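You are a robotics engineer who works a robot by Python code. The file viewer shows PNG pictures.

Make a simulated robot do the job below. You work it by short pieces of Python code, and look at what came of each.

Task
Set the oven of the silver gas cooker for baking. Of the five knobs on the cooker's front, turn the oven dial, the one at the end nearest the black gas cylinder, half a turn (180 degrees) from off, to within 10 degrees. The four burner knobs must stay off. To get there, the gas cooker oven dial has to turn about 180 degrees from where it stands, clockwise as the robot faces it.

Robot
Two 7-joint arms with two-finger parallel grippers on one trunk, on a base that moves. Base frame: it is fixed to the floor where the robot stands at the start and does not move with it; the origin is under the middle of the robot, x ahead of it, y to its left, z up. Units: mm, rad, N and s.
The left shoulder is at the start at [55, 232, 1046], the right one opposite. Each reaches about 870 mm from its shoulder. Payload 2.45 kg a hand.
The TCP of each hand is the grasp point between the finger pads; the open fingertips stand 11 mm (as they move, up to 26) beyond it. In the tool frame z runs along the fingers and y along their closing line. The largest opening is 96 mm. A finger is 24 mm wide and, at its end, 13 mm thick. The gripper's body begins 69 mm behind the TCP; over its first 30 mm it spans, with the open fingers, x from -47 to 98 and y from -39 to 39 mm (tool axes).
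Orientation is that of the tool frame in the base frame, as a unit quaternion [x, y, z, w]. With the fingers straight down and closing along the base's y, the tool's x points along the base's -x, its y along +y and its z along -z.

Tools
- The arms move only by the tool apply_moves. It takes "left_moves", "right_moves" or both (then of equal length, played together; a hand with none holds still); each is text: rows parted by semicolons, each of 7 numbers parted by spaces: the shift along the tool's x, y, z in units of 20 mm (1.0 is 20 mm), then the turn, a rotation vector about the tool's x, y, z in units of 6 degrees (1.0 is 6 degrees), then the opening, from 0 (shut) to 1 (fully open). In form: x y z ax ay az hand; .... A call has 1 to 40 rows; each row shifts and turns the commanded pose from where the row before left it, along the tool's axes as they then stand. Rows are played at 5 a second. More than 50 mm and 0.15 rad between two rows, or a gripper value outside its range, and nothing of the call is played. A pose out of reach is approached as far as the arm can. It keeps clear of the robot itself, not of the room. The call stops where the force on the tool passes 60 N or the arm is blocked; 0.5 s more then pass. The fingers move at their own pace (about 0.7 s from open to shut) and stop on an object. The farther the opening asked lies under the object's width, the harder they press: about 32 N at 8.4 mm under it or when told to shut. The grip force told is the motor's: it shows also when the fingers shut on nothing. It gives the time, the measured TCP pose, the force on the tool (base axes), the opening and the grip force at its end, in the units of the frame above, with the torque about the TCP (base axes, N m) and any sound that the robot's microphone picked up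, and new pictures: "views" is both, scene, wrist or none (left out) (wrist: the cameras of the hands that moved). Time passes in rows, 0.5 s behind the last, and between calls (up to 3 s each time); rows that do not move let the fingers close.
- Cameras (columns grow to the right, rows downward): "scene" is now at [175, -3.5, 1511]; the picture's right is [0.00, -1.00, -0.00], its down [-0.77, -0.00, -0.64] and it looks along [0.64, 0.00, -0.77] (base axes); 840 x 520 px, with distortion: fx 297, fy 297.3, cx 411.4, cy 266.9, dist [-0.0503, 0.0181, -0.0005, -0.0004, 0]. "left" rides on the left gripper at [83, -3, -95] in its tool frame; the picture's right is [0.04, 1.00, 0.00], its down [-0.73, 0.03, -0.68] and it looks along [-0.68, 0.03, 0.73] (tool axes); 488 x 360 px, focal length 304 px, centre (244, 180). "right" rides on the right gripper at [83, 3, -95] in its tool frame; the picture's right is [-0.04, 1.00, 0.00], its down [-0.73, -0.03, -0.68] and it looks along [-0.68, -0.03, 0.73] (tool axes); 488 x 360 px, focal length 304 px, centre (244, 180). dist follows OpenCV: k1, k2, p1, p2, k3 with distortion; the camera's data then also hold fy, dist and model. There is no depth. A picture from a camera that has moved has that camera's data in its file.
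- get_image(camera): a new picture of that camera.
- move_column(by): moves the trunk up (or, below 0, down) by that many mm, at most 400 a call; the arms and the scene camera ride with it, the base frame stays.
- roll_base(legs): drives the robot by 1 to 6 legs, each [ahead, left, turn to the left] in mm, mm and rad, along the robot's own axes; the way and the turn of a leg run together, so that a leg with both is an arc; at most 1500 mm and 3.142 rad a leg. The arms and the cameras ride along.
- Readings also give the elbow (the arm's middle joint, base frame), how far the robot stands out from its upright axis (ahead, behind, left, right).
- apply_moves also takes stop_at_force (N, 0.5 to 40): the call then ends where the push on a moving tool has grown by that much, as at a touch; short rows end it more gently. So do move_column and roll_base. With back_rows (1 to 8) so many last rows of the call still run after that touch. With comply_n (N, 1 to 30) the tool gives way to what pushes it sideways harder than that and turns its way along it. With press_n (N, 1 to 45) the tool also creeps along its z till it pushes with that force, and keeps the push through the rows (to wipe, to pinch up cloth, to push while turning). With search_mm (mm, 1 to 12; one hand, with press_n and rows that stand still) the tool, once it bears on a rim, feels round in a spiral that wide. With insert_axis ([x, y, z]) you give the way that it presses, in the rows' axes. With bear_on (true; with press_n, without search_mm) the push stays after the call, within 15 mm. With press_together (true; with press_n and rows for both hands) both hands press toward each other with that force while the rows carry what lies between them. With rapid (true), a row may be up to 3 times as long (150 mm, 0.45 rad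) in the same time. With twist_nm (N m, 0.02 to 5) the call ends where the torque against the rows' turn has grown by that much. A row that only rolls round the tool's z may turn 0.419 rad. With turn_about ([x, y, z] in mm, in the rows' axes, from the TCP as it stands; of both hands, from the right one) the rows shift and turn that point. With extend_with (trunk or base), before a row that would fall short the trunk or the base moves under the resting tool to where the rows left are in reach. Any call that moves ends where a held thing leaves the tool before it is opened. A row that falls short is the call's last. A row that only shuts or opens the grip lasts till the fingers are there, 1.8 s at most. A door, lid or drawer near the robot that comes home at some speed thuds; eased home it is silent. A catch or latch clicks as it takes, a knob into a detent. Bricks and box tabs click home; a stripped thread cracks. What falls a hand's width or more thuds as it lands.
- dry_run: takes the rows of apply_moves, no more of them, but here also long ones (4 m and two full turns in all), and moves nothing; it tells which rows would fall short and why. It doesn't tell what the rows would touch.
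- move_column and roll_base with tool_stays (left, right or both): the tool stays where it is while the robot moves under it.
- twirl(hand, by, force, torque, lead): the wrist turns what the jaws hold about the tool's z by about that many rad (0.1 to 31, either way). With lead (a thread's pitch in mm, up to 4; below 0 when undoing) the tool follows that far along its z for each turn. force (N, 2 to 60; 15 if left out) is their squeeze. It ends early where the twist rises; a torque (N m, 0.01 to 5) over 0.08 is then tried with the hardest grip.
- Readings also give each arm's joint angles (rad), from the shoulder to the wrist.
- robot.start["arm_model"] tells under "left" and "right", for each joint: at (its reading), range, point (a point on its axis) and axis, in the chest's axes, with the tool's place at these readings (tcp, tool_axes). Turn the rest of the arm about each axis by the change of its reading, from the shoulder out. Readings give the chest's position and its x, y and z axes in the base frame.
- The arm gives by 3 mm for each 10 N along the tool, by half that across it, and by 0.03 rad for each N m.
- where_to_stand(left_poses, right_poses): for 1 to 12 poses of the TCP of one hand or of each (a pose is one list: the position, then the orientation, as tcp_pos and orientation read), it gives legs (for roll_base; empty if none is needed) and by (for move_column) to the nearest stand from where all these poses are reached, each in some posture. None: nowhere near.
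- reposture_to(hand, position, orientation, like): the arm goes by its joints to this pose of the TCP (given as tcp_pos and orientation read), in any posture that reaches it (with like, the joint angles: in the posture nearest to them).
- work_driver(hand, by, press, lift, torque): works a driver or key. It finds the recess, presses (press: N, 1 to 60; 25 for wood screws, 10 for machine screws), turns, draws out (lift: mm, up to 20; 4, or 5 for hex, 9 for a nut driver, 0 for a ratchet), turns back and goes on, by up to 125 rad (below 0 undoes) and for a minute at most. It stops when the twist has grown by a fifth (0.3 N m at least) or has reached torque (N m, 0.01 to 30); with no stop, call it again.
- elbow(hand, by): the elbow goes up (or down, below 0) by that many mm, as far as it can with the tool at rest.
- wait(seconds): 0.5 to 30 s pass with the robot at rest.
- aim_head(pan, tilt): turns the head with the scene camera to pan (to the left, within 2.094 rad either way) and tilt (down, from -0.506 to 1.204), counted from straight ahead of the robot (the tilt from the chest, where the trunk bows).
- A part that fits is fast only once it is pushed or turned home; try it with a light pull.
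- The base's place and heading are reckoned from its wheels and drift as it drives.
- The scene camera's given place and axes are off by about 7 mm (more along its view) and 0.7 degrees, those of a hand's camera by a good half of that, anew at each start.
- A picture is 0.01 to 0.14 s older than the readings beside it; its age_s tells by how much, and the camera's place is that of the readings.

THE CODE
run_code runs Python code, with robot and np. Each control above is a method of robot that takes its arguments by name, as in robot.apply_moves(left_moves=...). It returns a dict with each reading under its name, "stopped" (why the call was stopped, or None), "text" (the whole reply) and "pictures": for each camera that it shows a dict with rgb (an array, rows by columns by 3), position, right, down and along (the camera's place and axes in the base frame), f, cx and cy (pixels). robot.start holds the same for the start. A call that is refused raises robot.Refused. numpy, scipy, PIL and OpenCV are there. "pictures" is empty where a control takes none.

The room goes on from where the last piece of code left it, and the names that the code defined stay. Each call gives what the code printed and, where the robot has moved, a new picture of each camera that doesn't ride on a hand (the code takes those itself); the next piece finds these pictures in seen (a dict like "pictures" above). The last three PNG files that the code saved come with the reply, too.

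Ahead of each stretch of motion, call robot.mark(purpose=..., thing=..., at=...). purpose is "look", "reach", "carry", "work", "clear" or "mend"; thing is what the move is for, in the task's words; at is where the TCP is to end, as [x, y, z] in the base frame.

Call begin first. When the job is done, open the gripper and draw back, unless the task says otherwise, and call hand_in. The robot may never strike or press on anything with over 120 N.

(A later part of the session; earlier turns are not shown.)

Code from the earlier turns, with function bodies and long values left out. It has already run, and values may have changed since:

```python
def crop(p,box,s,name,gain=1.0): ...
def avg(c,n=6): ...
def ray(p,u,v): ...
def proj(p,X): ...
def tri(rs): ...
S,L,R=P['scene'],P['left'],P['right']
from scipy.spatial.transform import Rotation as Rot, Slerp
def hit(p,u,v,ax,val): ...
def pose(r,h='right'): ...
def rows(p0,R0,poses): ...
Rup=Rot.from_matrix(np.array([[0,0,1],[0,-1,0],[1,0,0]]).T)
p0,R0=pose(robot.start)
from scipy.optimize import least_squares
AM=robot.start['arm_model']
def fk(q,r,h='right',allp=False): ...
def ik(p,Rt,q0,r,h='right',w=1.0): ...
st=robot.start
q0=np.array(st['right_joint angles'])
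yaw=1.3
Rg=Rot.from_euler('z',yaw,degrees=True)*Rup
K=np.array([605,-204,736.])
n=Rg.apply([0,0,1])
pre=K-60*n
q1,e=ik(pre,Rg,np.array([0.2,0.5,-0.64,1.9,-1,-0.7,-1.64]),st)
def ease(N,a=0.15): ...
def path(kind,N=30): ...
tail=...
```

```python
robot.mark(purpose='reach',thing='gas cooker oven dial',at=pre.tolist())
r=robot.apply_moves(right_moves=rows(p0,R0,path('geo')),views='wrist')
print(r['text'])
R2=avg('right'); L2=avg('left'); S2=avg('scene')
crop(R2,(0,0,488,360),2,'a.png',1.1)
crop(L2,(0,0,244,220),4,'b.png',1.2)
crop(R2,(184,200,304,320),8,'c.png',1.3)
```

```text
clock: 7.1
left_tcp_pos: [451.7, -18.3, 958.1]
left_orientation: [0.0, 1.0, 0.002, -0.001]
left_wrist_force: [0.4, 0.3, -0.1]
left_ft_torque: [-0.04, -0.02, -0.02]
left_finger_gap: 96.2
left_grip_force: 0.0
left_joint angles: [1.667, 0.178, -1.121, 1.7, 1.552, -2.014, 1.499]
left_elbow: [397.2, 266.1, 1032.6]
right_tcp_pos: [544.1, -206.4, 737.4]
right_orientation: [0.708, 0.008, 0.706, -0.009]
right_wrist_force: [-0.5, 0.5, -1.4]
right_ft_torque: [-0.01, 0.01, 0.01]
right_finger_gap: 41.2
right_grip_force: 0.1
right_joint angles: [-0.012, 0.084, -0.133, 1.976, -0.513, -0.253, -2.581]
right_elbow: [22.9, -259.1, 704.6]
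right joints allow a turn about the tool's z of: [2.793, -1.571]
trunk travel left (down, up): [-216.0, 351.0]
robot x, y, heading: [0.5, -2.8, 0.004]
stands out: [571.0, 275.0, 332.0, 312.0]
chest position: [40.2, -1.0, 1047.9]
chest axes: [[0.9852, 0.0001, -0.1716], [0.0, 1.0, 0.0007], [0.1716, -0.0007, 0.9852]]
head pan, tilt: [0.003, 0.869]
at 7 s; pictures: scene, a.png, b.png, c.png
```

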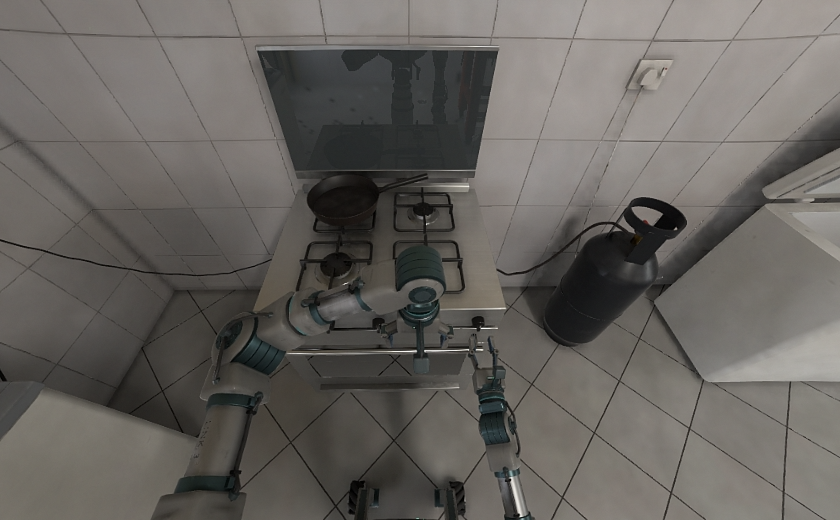

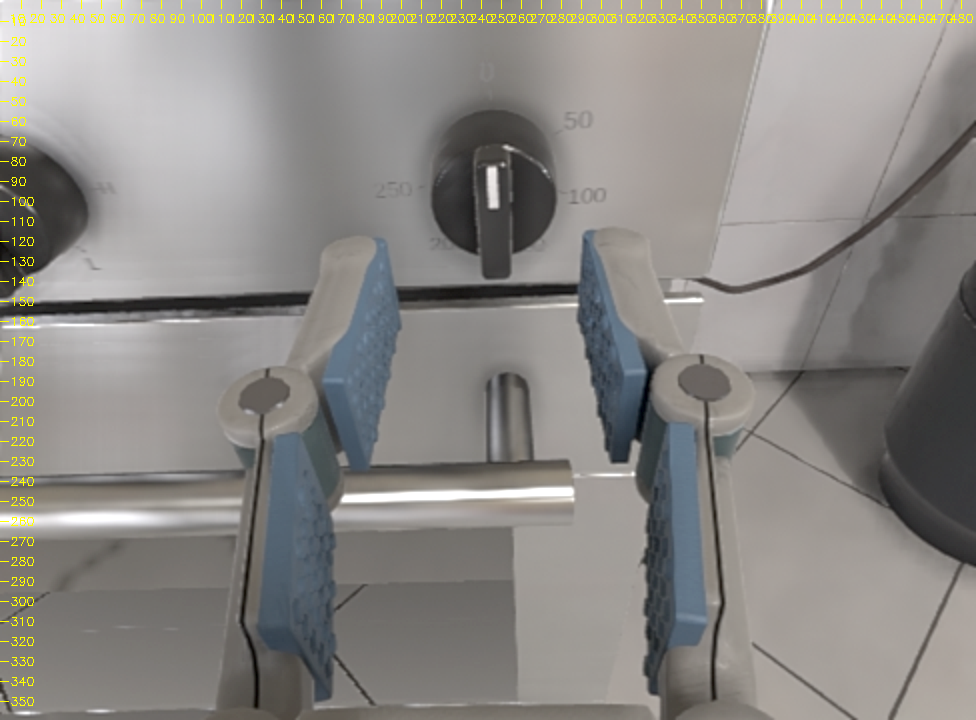

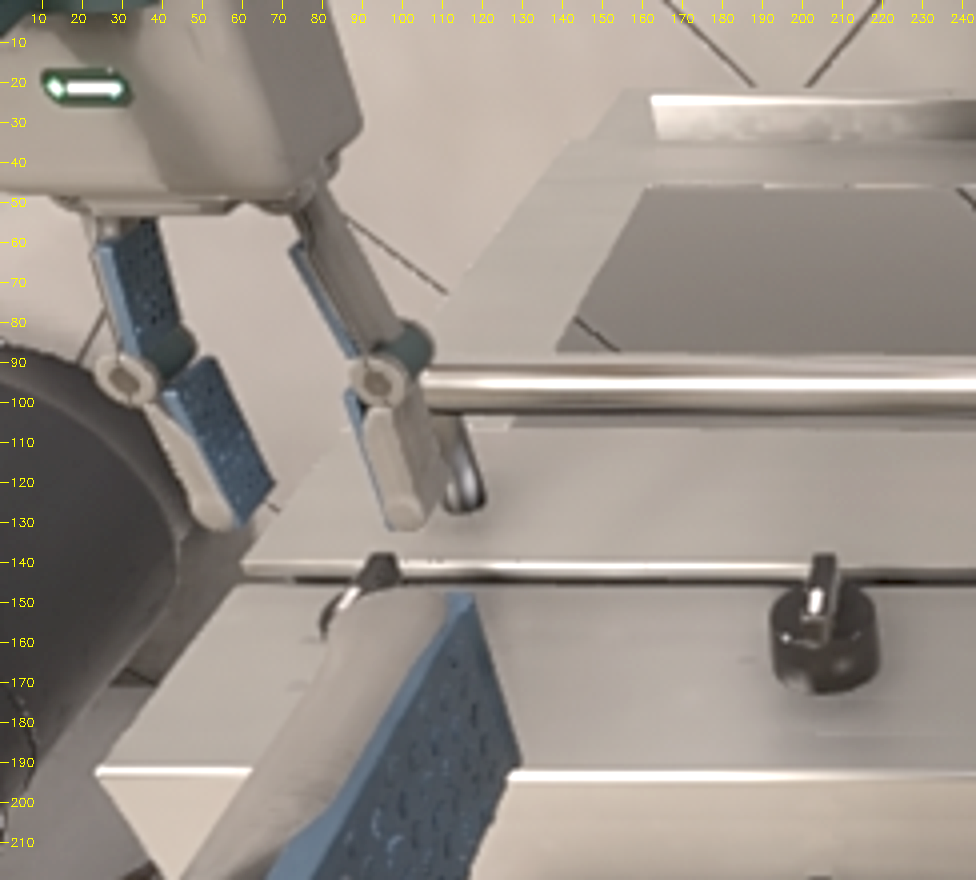

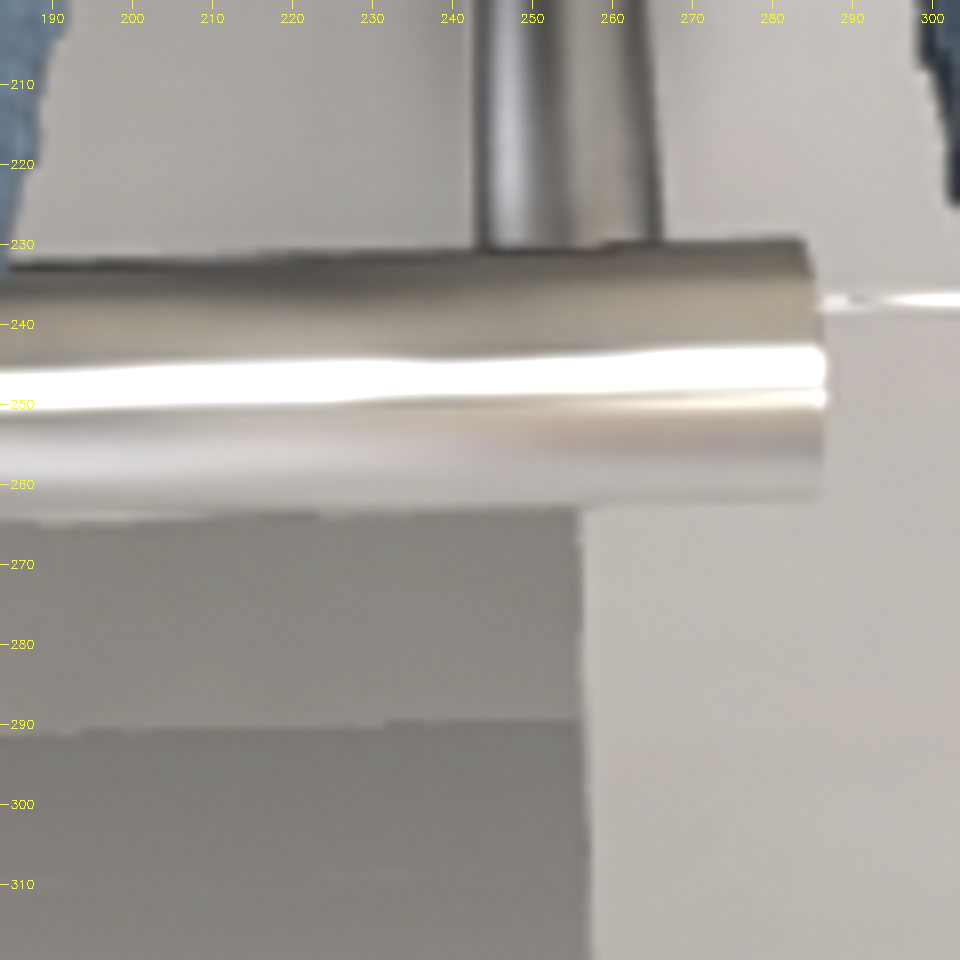

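```python
crop(R2,(180,20,310,170),7,'a.png',1.3)
crop(L2,(40,100,130,180),11,'b.png',1.2)
crop(S2,(455,305,515,365),14,'c.png',1.3)
print({k:v for k,v in R2.items() if k!='rgb'})
print('mark',tri([ray(R2,246,93),ray(L2,86.8,148.9),ray(R,347.2,253.3)]),tri([ray(R2,246,93),ray(R,347.2,253.3)]))
print('rb',tri([ray(R2,248,139),ray(L2,96,138.3),ray(R,342.6,238)]))
ps=[(K,Rg,.42)]+[(K,Rg*Rot.from_euler('z',a,degrees=True),0) for a in range(10,200,10)]
print(robot.dry_run(right_moves=rows(pre,Rg,ps))['text'])
```

```text
{'position': array([ 451.2, -212.9,  821. ]), 'right': array([ 0.02, -1.  , -0.04]), 'down': array([-0.68,  0.02, -0.73]), 'along': array([ 0.73,  0.05, -0.68]), 'f': 304.4, 'cx': 244.0, 'cy': 180.0, 'age_s': 0.074}
mark (array([ 605.3, -205.9,  746.1]), [3.5, 3.2, 2.7]) (array([ 597. , -206.6,  749.3]), [2.4, 2.4])
rb (array([ 608.2, -205.6,  716.2]), [5.3, 4.9, 3.3])
every row is in reach
at 7 s; pictures: scene, a.png, b.png, c.png
```

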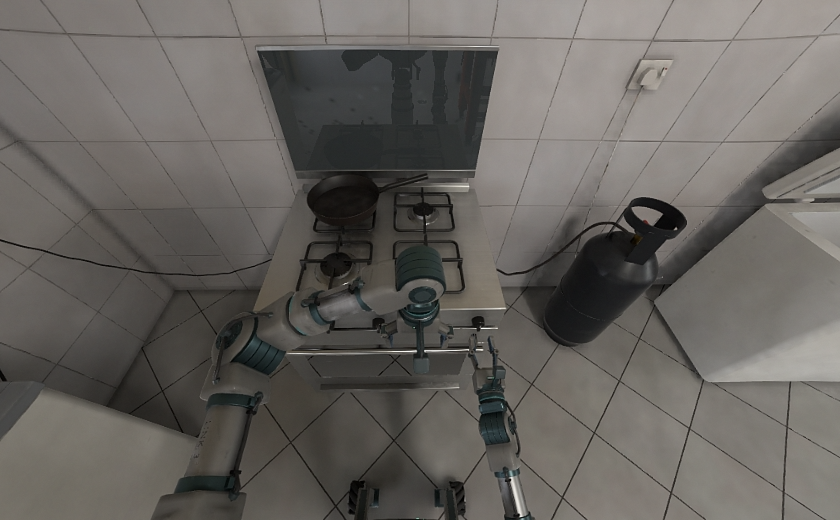

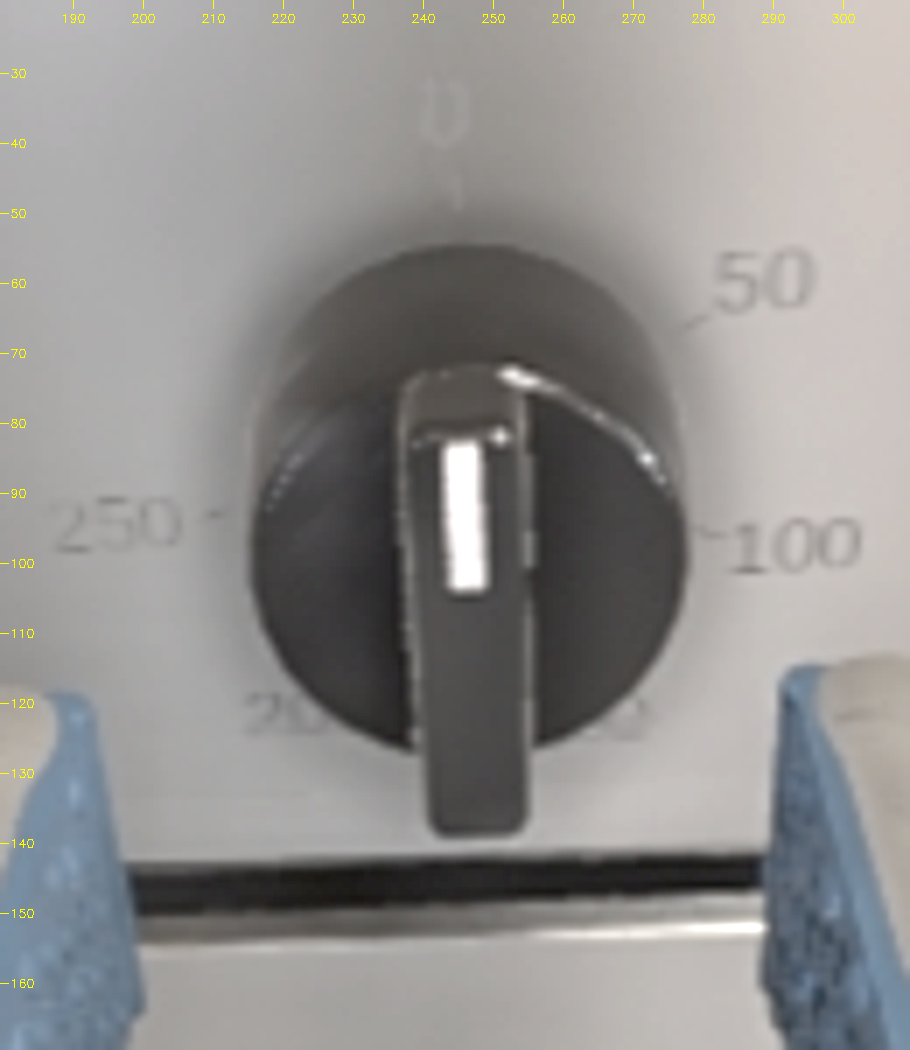

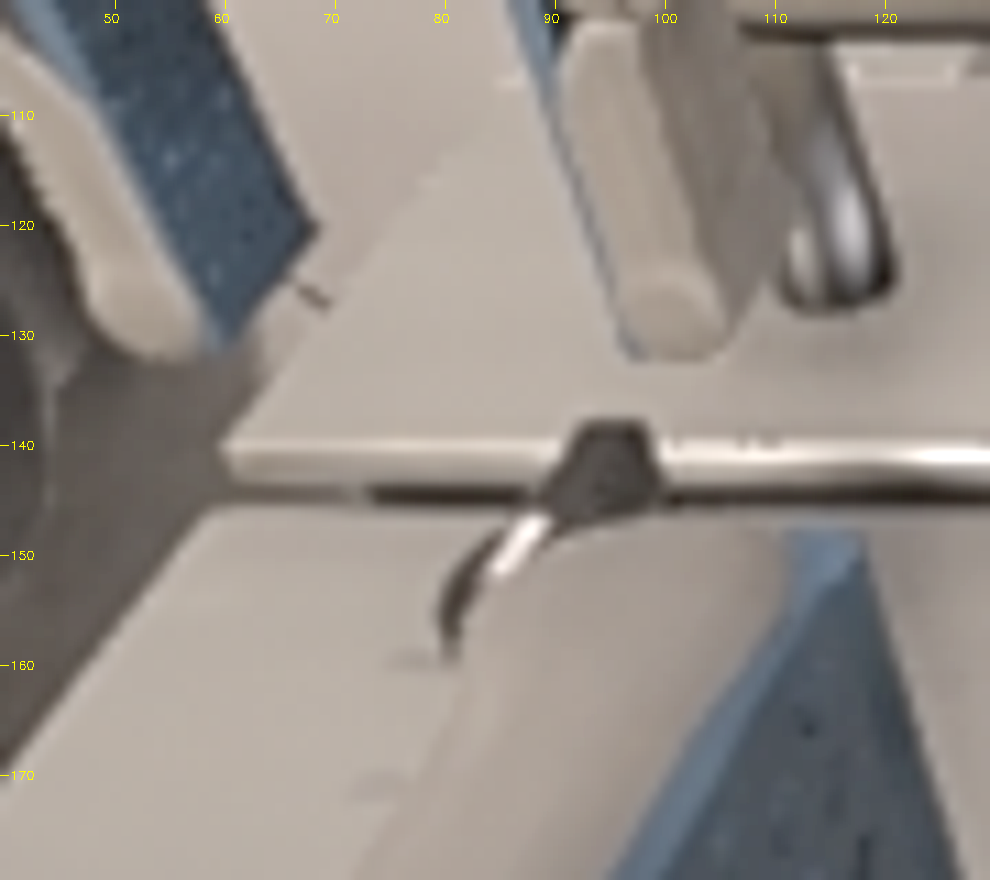

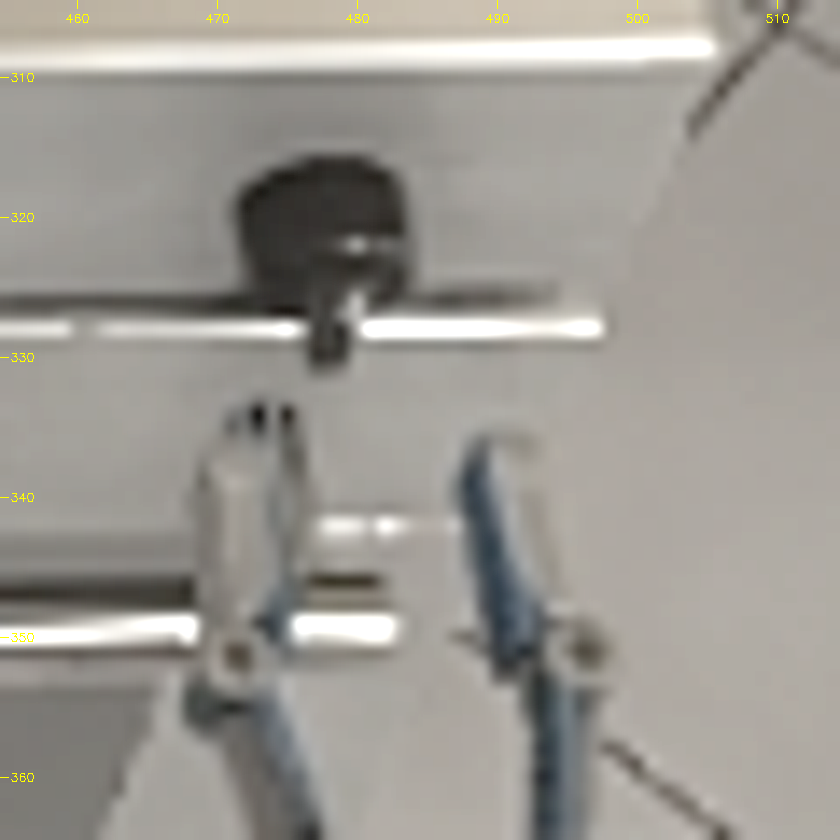

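```python
pr,Rr2=pose(r); prs,Rrs=pose(st); pls,Rls=pose(st,'left')
def adj(p,e):
    M=np.array([p['right'],p['down'],p['along']]).T; M2=M@Rot.from_rotvec(e[3:]).as_matrix()
    q=dict(p); q['position']=p['position']+M@e[:3]; q['right'],q['down'],q['along']=M2.T; return q
def res(x,show=False):
    eR,eL,eS=x[0:6],x[6:12],x[12:18]; C=x[18:21]; psi,hl,zt,w,kx,ky,kz,zt0,hm,gy=x[21:31]; D=x[31:34]; T=x[34:37]
    r1,r2,l1,l2,s2=adj(R,eR),adj(R2,eR),adj(L,eL),adj(L2,eL),adj(S2,eS)
    t=lambda v: pr+Rr2.apply(v); g=20.6+gy; G=48+gy; up=np.array([0,0,1.])
    o=[(r2,t([w,-g,zt]),(192.5,119),1),(r2,t([-w,-g,zt]),(200,164),1),(r2,t([w,g,zt]),(291.3,115.3),1),(r2,t([-w,g,zt]),(288.3,160),1),
       (l2,t([w,g,zt]),(60.5,131.5),.7),(l2,t([-w,g,zt]),(68.5,120.3),.7),(l2,t([w,-g,zt]),(96.3,132.2),.7),
       (r2,t([kx,-ky,kz]),(132,197.5),1),(r2,t([kx,ky,kz]),(352.3,190.7),1),(l2,t([kx,-ky,kz]),(93.8,95.3),.7),(l2,t([kx,ky,kz]),(30.5,94.5),.7),
       (s2,t([kx,-ky,kz]),(471.5,351.4),.5),(s2,t([kx,ky,kz]),(496.5,351),.5),
       (r2,C+hm*up,(246,93.3),.7),(r1,C+hm*up,(347.2,253.3),1),(l2,C+hm*up,(86.8,149),.7),(s2,C+hm*up,(479.9,326.4),.6),
       (r2,C-hl*up,(248,139),.7),(r1,C-hl*up,(342.6,237.7),1),(l2,C-hl*up,(95,137.8),.7),(s2,C-hl*up,(477.7,331),.6),
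       (r2,C+hl*up,(245.6,82),1),(r1,C+hl*up,(348,258),1.5),
       (r2,D,(351,149.5),1.5),(r1,D,(291.5,234.5),1.5),(l2,D,(60,140.3),1),(s2,D,(497.5,327.9),.7),
       (r1,T,(298.5,293.5),1.5),(l2,T,(24.5,192.3),1),(s2,T,(505.5,307.9),.7)]
    for (sx,sy),a,b in zip([(1,-1),(-1,-1),(1,1),(-1,1)],[(116.5,141),(135.5,186),(369.5,133.5),(356,179)],[(117.5,148),(130,191),(351,155),(337,196)]):
        o.append((r1,prs+Rrs.apply([sx*w,sy*G,zt0]),a,1.5)); o.append((l1,pls+Rls.apply([sx*w,sy*G,zt0]),b,1.5))
    out=[(proj(c,X)-uv)/s for c,X,uv,s in o]
    if show: print(np.array(out).T)
    sg=np.array([4,4,4,.007,.007,.007])
    return np.r_[np.ravel(out),eR/sg,eL/sg,eS/sg/1.8,psi,(zt0-11)/2,gy]
x0=np.r_[np.zeros(18),603,-205,735,0,18,22,11,12,30,-15,11,10,0,635,-275,690,640,-275,789]
s=least_squares(res,x0,x_scale='jac'); res(s.x,True)
sd=np.sqrt(np.diag(np.linalg.inv(s.jac.T@s.jac)))
np.set_printoptions(precision=3,suppress=True)
print(s.x[:18].reshape(3,6)); print('C',s.x[18:21],sd[18:21]); print(s.x[21:31],s.x[31:])
eR,eL,eS=s.x[0:6],s.x[6:12],s.x[12:18]; C=s.x[18:21]; zT=s.x[36]
for c,pts in [(adj(L,eL),[(25.5,192.3),(480,194)]),(adj(R,eR),[(298.5,293.5),(480,288)]),(adj(S,eS),[(505,307.7),(255,311)])]:
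    a,b=[hit(c,u,v,2,zT) for u,v in pts]; print(a,b,np.degrees(np.arctan2(a[0]-b[0],b[1]-a[1])))
c=adj(R2,eR); a,b=[hit(c,u,v,2,s.x[33]) for u,v in [(351,149.5),(3,162.5)]]; print(a,b,np.degrees(np.arctan2(a[0]-b[0],b[1]-a[1])))
print('face top',hit(c,245.6,72,2,C[2]+s.x[22]),'face l/r',hit(c,215.3,99,2,C[2]),hit(c,278,97,2,C[2]),'ridge w',hit(c,238.3,110,0,C[0]),hit(c,255.7,110,0,C[0]))
```

```text
[[-0.43  0.07 -0.8  -0.84 -0.2   1.    0.28 -0.8  -1.48  0.62 -1.11  0.05
   0.05 -0.15 -0.44 -0.2  -0.28 -0.17 -0.46 -0.33  0.45 -0.22 -0.1  -0.27
  -0.13 -0.37 -0.11 -0.19  0.05 -0.09  2.13  0.02  1.32  0.27  2.69  0.1
   2.43 -0.09]
 [ 0.49 -0.72  0.4   0.29  0.03  0.1  -0.34  0.12  0.08 -0.   -0.05 -0.15
  -0.45  0.43  0.3   1.49  0.36 -0.24  0.05 -0.85  0.44 -0.09 -0.43 -0.05
  -0.32 -0.2  -0.45  0.14  0.12  0.32 -0.24 -0.26  0.21 -0.72 -1.38  0.24
   0.16  0.13]]
[[ 0.131 -1.767  4.884  0.002 -0.002  0.002]
 [ 4.409 -7.607 -4.056  0.001 -0.006  0.   ]
 [ 3.37  -1.845  2.141  0.004  0.006 -0.006]]
C [ 600.738 -207.134  734.446] [1.327 0.266 0.779]
[ -0.     17.233  26.411  12.293  13.637  34.412 -21.389   6.982  10.927
   0.662] [ 630.935 -278.522  684.781  638.499 -279.64   785.732]
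[ 638.6 -279.   785.7] [619.6 284.3 785.7] 1.931843159008231
[ 638.  -279.2  785.7] [633.1 -25.2 785.7] 1.1051751964492804
[ 639.5 -280.   785.7] [621.7 437.9 785.7] 1.4203314647618372
[ 630.9 -278.8  684.8] [624.3 -25.8 684.8] 1.4943335912665427
face top [ 612.6 -207.   751.7] face l/r [ 616.8 -188.6  734.4] [ 616.9 -224.8  734.4] ridge w [ 600.7 -202.7  736.1] [ 600.7 -212.   735.8]
at 7 s; pictures: none, as the robot has not moved
```

```python
Rg=Rot.from_euler('z',1.45,degrees=True)*Rup; n=Rg.apply([0,0,1])
G=C-15*n
robot.mark(purpose='reach',thing='gas cooker oven dial',at=G.tolist())
sl=Slerp([0,1],Rot.concatenate([Rr2,Rg]))
ps=[(pr+(G-pr)*t,sl(t),0.42-0.2*t) for t in (0.25,0.55,0.8,0.93,1)]
r=robot.apply_moves(right_moves=rows(pr,Rr2,ps),stop_at_force=6)
print(G); print('\n'.join(l for l in r['text'].split('\n') if not l.startswith('left')))
R3=avg('right'); L3=avg('left'); S3=avg('scene')
crop(R3,(150,40,340,230),5,'a.png',1.3)
crop(L3,(40,100,130,180),11,'b.png',1.2)
crop(S3,(455,305,515,365),14,'c.png',1.3)
```

```text
[ 585.743 -207.513  734.446]
clock: 9.2
right_tcp_pos: [584.6, -206.6, 735.7]
right_orientation: [0.707, 0.009, 0.708, -0.008]
right_wrist_force: [-4.9, -0.2, -0.6]
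right_ft_torque: [0.05, 0.06, 0.1]
right_finger_gap: 21.9
right_grip_force: 0.7
right_joint angles: [0.103, 0.087, -0.136, 1.855, -0.517, -0.243, -2.562]
right_elbow: [62.1, -257.9, 703.3]
right joints allow a turn about the tool's z of: [2.967, -1.745]
trunk travel left (down, up): [-216.0, 351.0]
robot x, y, heading: [0.5, -2.8, 0.004]
stands out: [611.0, 275.0, 332.0, 314.0]
chest position: [39.9, -1.0, 1047.9]
chest axes: [[0.9852, 0.0001, -0.1713], [0.0, 1.0, 0.0007], [0.1713, -0.0007, 0.9852]]
head pan, tilt: [0.003, 0.869]
at 9 s; pictures: scene, a.png, b.png, c.png
```

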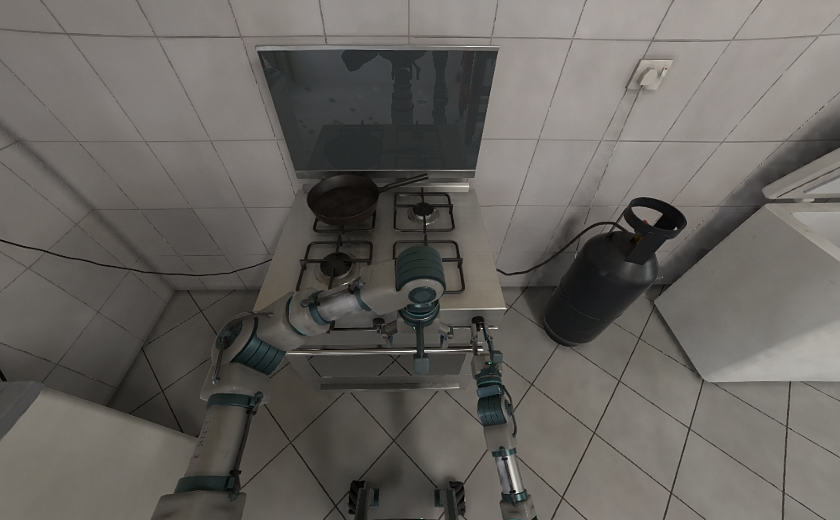

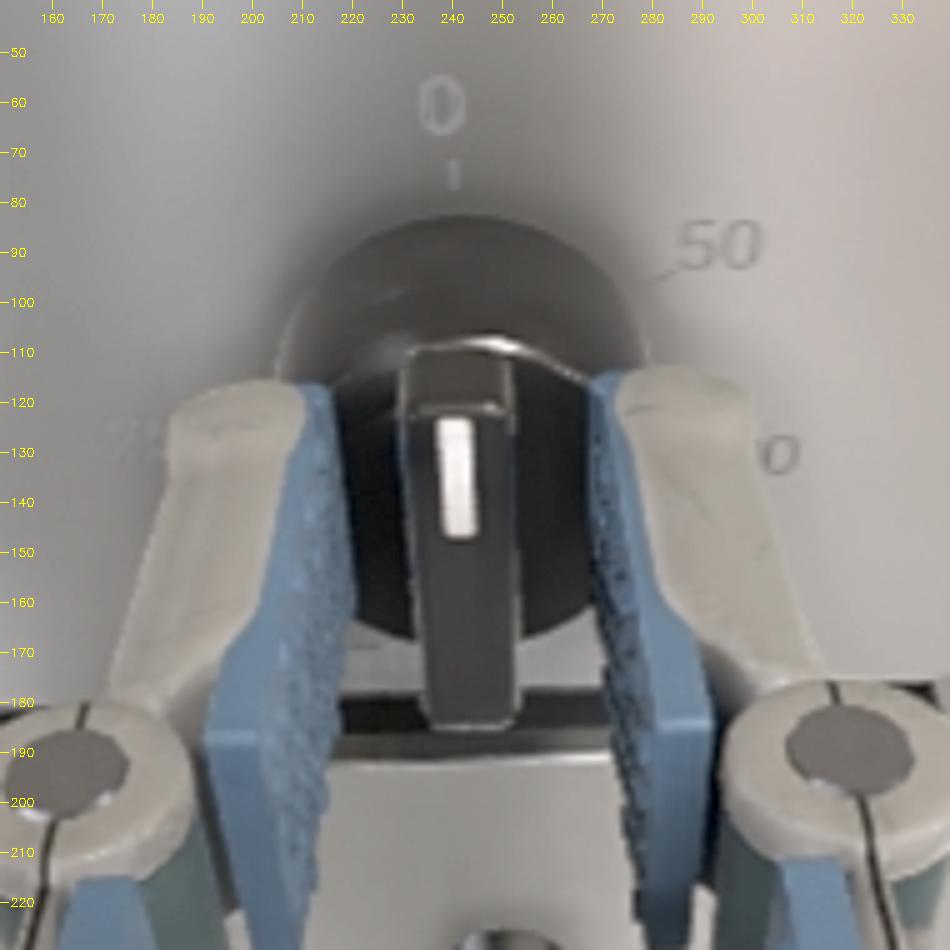

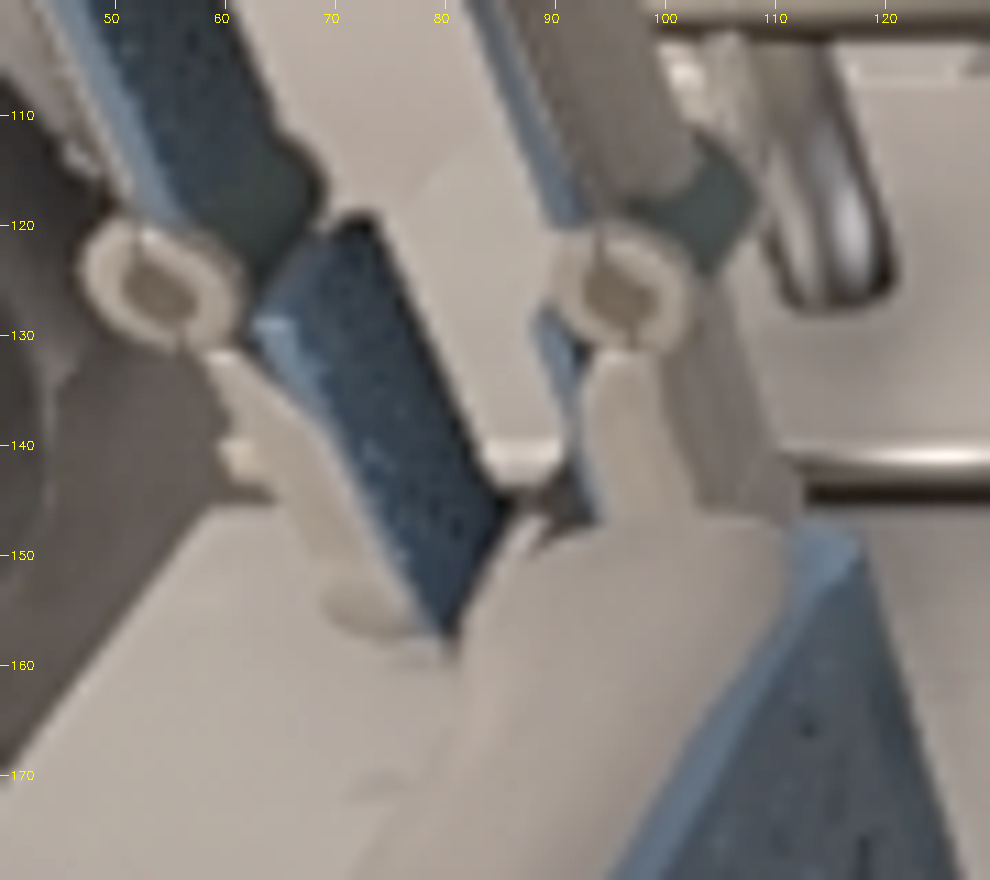

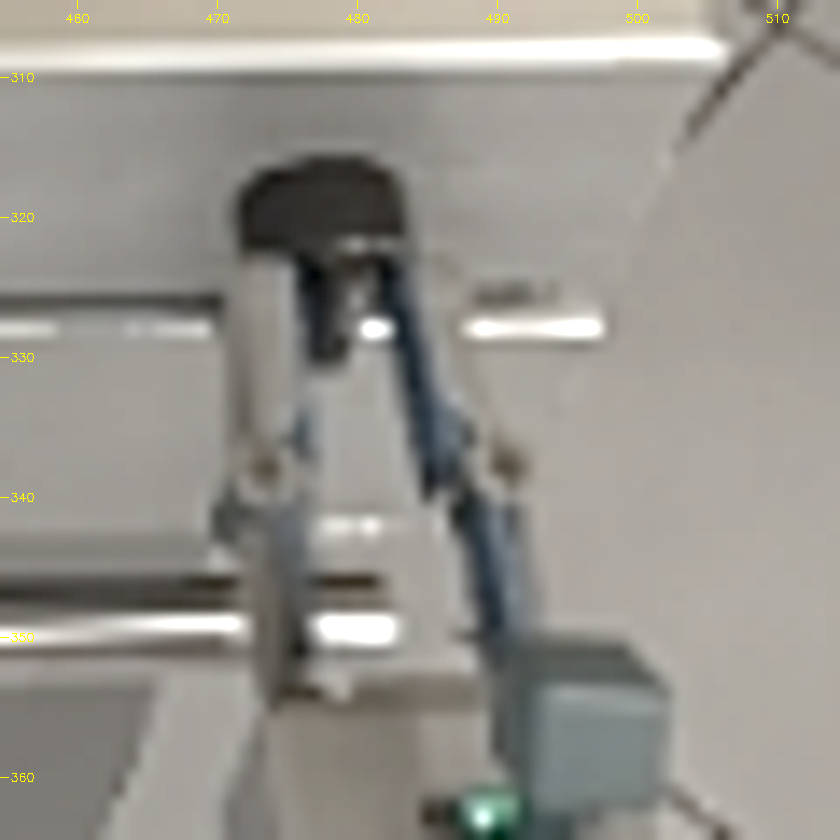

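```python
def show(r): print(r['stopped']); print('\n'.join(l for l in r['text'].split('\n') if not l.startswith(('left','chest','head','stands','trunk','robot'))))
robot.mark(purpose='reach',thing='gas cooker oven dial',at=[583.4,-206.7,734.9])
r=robot.apply_moves(right_moves='-0.04 0 -0.115 0 0 0 0.16; 0 0 0 0 0 0 0; 0 0 0 0 0 0 0')
show(r); rg=r
R4=avg('right'); crop(R4,(150,40,340,230),5,'a.png',1.3)
print(robot.dry_run(right_moves='; '.join(['0 0 0 0 0 2 0']*16))['text'])
```

```text
None
clock: 10.0
right_tcp_pos: [584.4, -206.0, 733.8]
right_orientation: [0.707, 0.01, 0.707, -0.009]
right_wrist_force: [1.0, -0.2, 0.0]
right_mean force: [1.21, -0.6, 0.09]
right_ft_torque: [0.02, -0.2, 0.03]
right_finger_gap: 9.1
right_grip_force: 32.4
right_joint angles: [0.099, 0.089, -0.138, 1.859, -0.517, -0.243, -2.56]
right_elbow: [61.5, -258.0, 705.4]
right joints allow a turn about the tool's z of: [2.967, -1.745]
every row is in reach
at 10 s; pictures: scene, a.png
```

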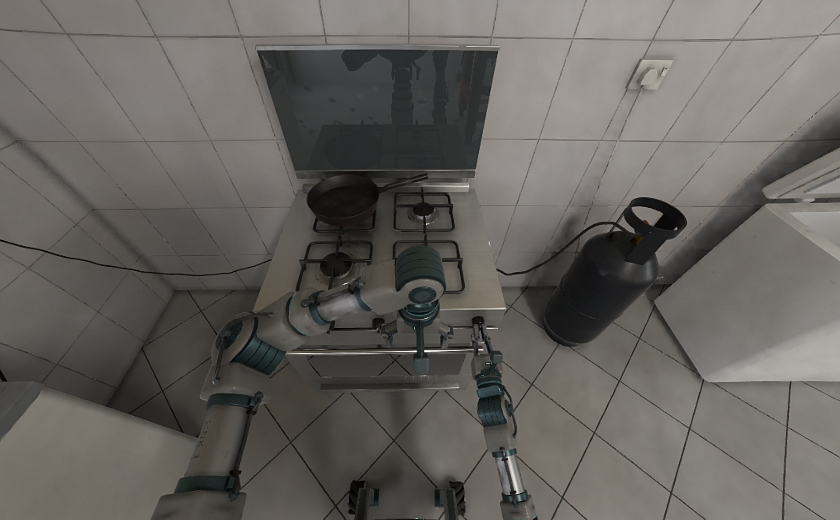

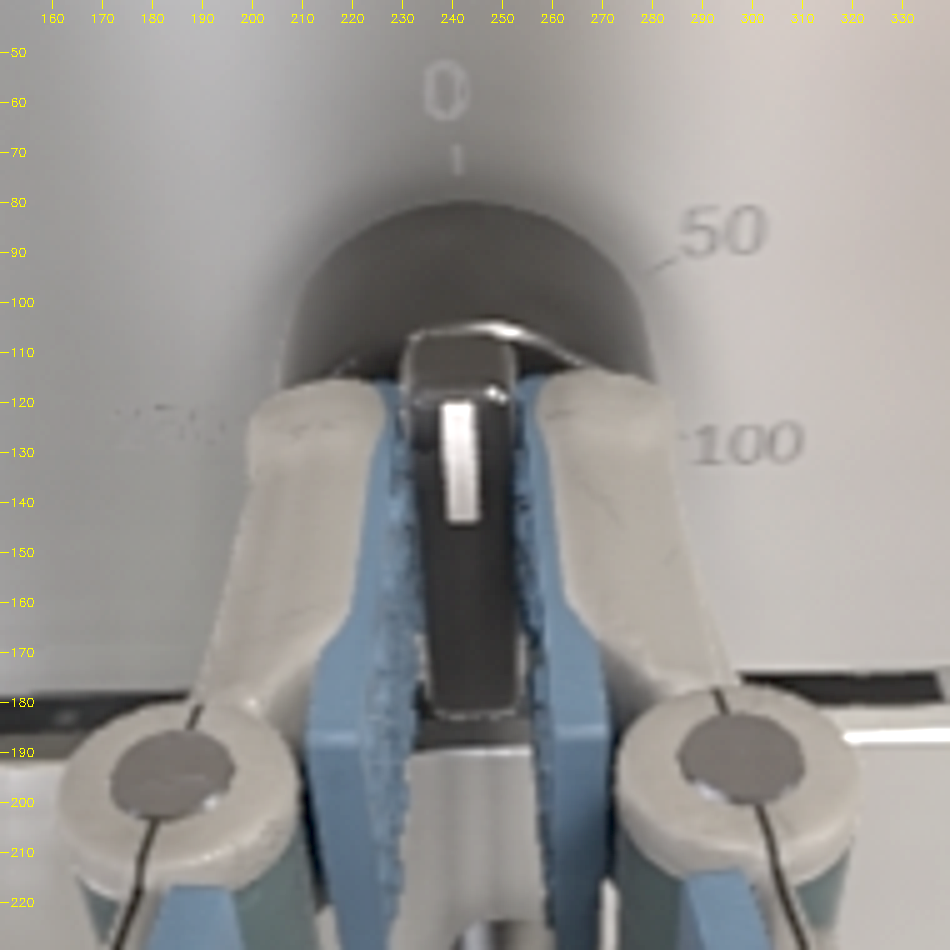

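```python
robot.mark(purpose='work',thing='gas cooker oven dial',at=list(map(float,rg['right_tcp_pos'])))
steps=[3,4,5,6]+[8]*19+[6,4]; print(sum(steps))
r=robot.apply_moves(right_moves='; '.join('0 0 0 0 0 %.4f 0'%(a/6) for a in steps),twist_nm=0.6)
show(r)
print('turned',np.degrees((pose(rg)[1].inv()*pose(r)[1]).as_rotvec()))
R5=avg('right'); crop(R5,(150,40,340,230),5,'a.png',1.3); crop(R5,(0,0,488,360),2,'b.png',1.1)
L5=avg('left'); crop(L5,(0,0,488,360),2,'c.png',1.1)
```

```text
180
None
clock: 15.6
right_tcp_pos: [583.7, -206.7, 731.8]
right_orientation: [-0.01, 0.709, 0.009, 0.705]
right_wrist_force: [-0.2, -0.7, -6.8]
right_ft_torque: [0.04, -0.03, 0.0]
right_finger_gap: 9.1
right_grip_force: 31.9
right_joint angles: [0.101, -0.269, 0.161, 1.859, 0.737, -0.304, -0.974]
right_elbow: [63.2, -146.6, 713.6]
right joints allow a turn about the tool's z of: [0.349, -4.887]
turned [   0.509    0.    -179.995]
at 16 s; pictures: scene, a.png, b.png, c.png
```

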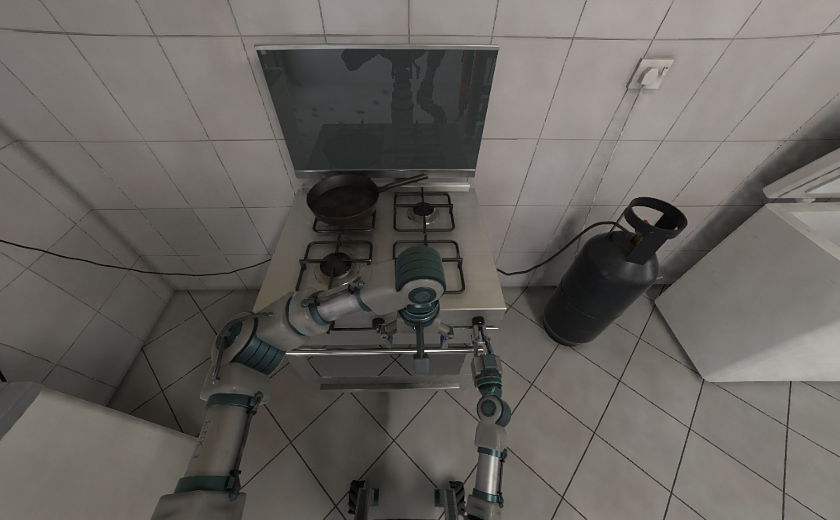

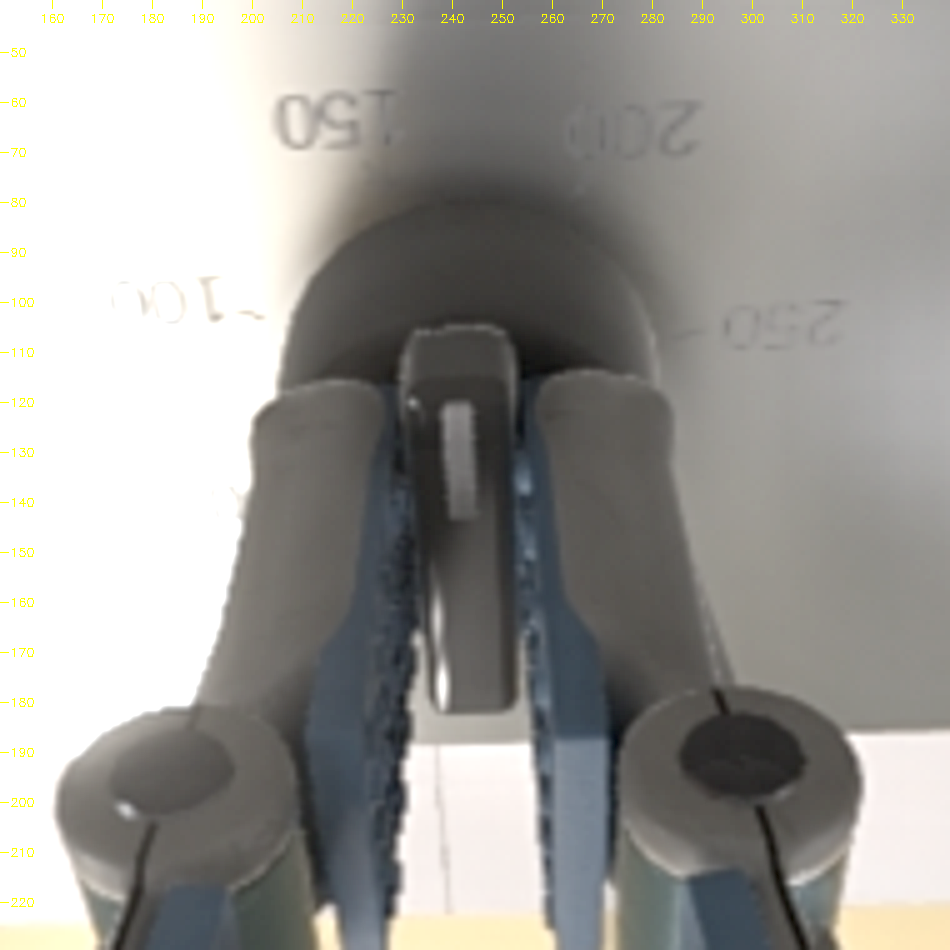

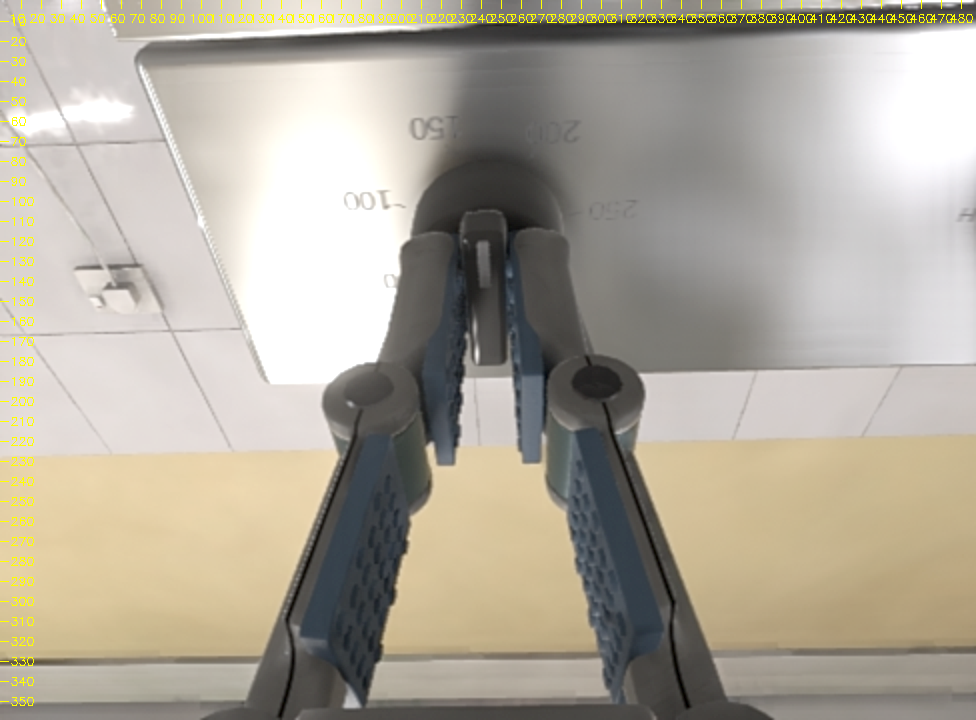

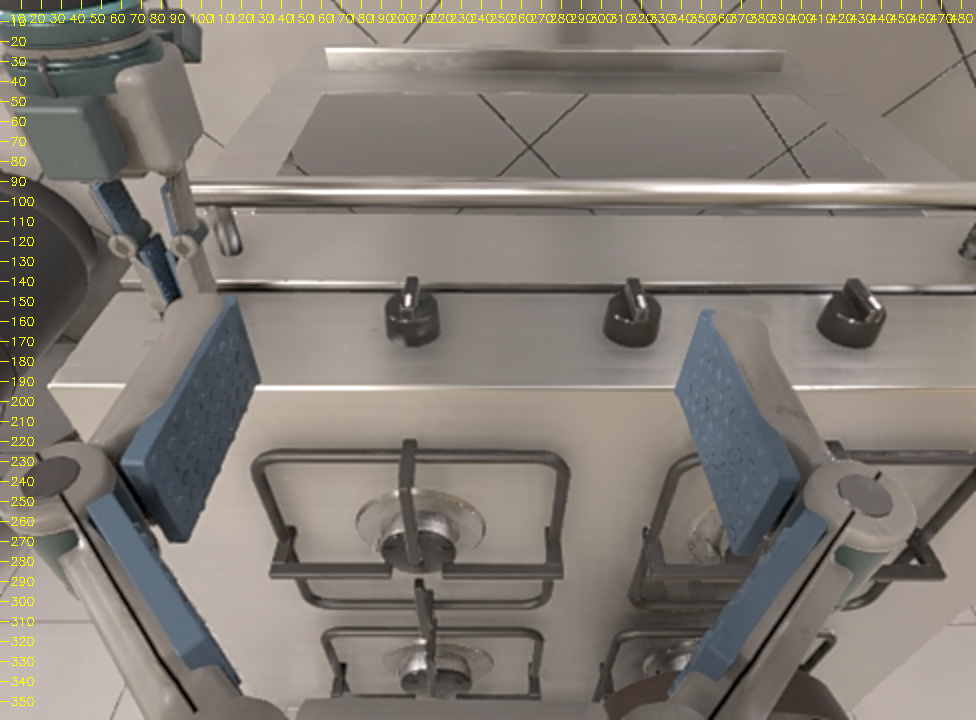

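```python
p5,R5o=pose(r); side=np.array([0,-1.,0])
ps=[(p5,R5o,0.3),(p5-8*n,R5o,0.45),(p5-28*n,R5o,0.6),(p5-55*n+8*side,R5o,0.75),(p5-82*n+22*side,R5o,0.9),(p5-100*n+34*side,R5o,1),(p5-108*n+40*side,R5o,1)]
mv=rows(p5,R5o,ps); d=robot.dry_run(right_moves=mv)['text']; print(d)
if 'every row' in d:
    robot.mark(purpose='clear',thing='gas cooker oven dial',at=ps[-1][0].tolist())
    r=robot.apply_moves(right_moves=mv); show(r)
    R6=avg('right'); L6=avg('left'); S6=avg('scene')
    crop(R6,(0,0,488,360),2,'a.png',1.1); crop(L6,(40,100,130,180),11,'b.png',1.2); crop(S6,(240,280,520,380),5,'c.png',1.3)
```

```text
every row is in reach
None
clock: 18.0
right_tcp_pos: [475.1, -246.9, 733.5]
right_orientation: [-0.007, 0.705, 0.009, 0.709]
right_wrist_force: [-0.7, -1.1, -0.3]
right_ft_torque: [-0.02, -0.01, 0.01]
right_finger_gap: 95.8
right_grip_force: 0.0
right_joint angles: [-0.225, -0.093, 0.126, 2.121, 0.887, -0.227, -0.908]
right_elbow: [-47.3, -202.0, 719.1]
right joints allow a turn about the tool's z of: [0.873, -4.712]
at 18 s; pictures: scene, a.png, b.png, c.png
```

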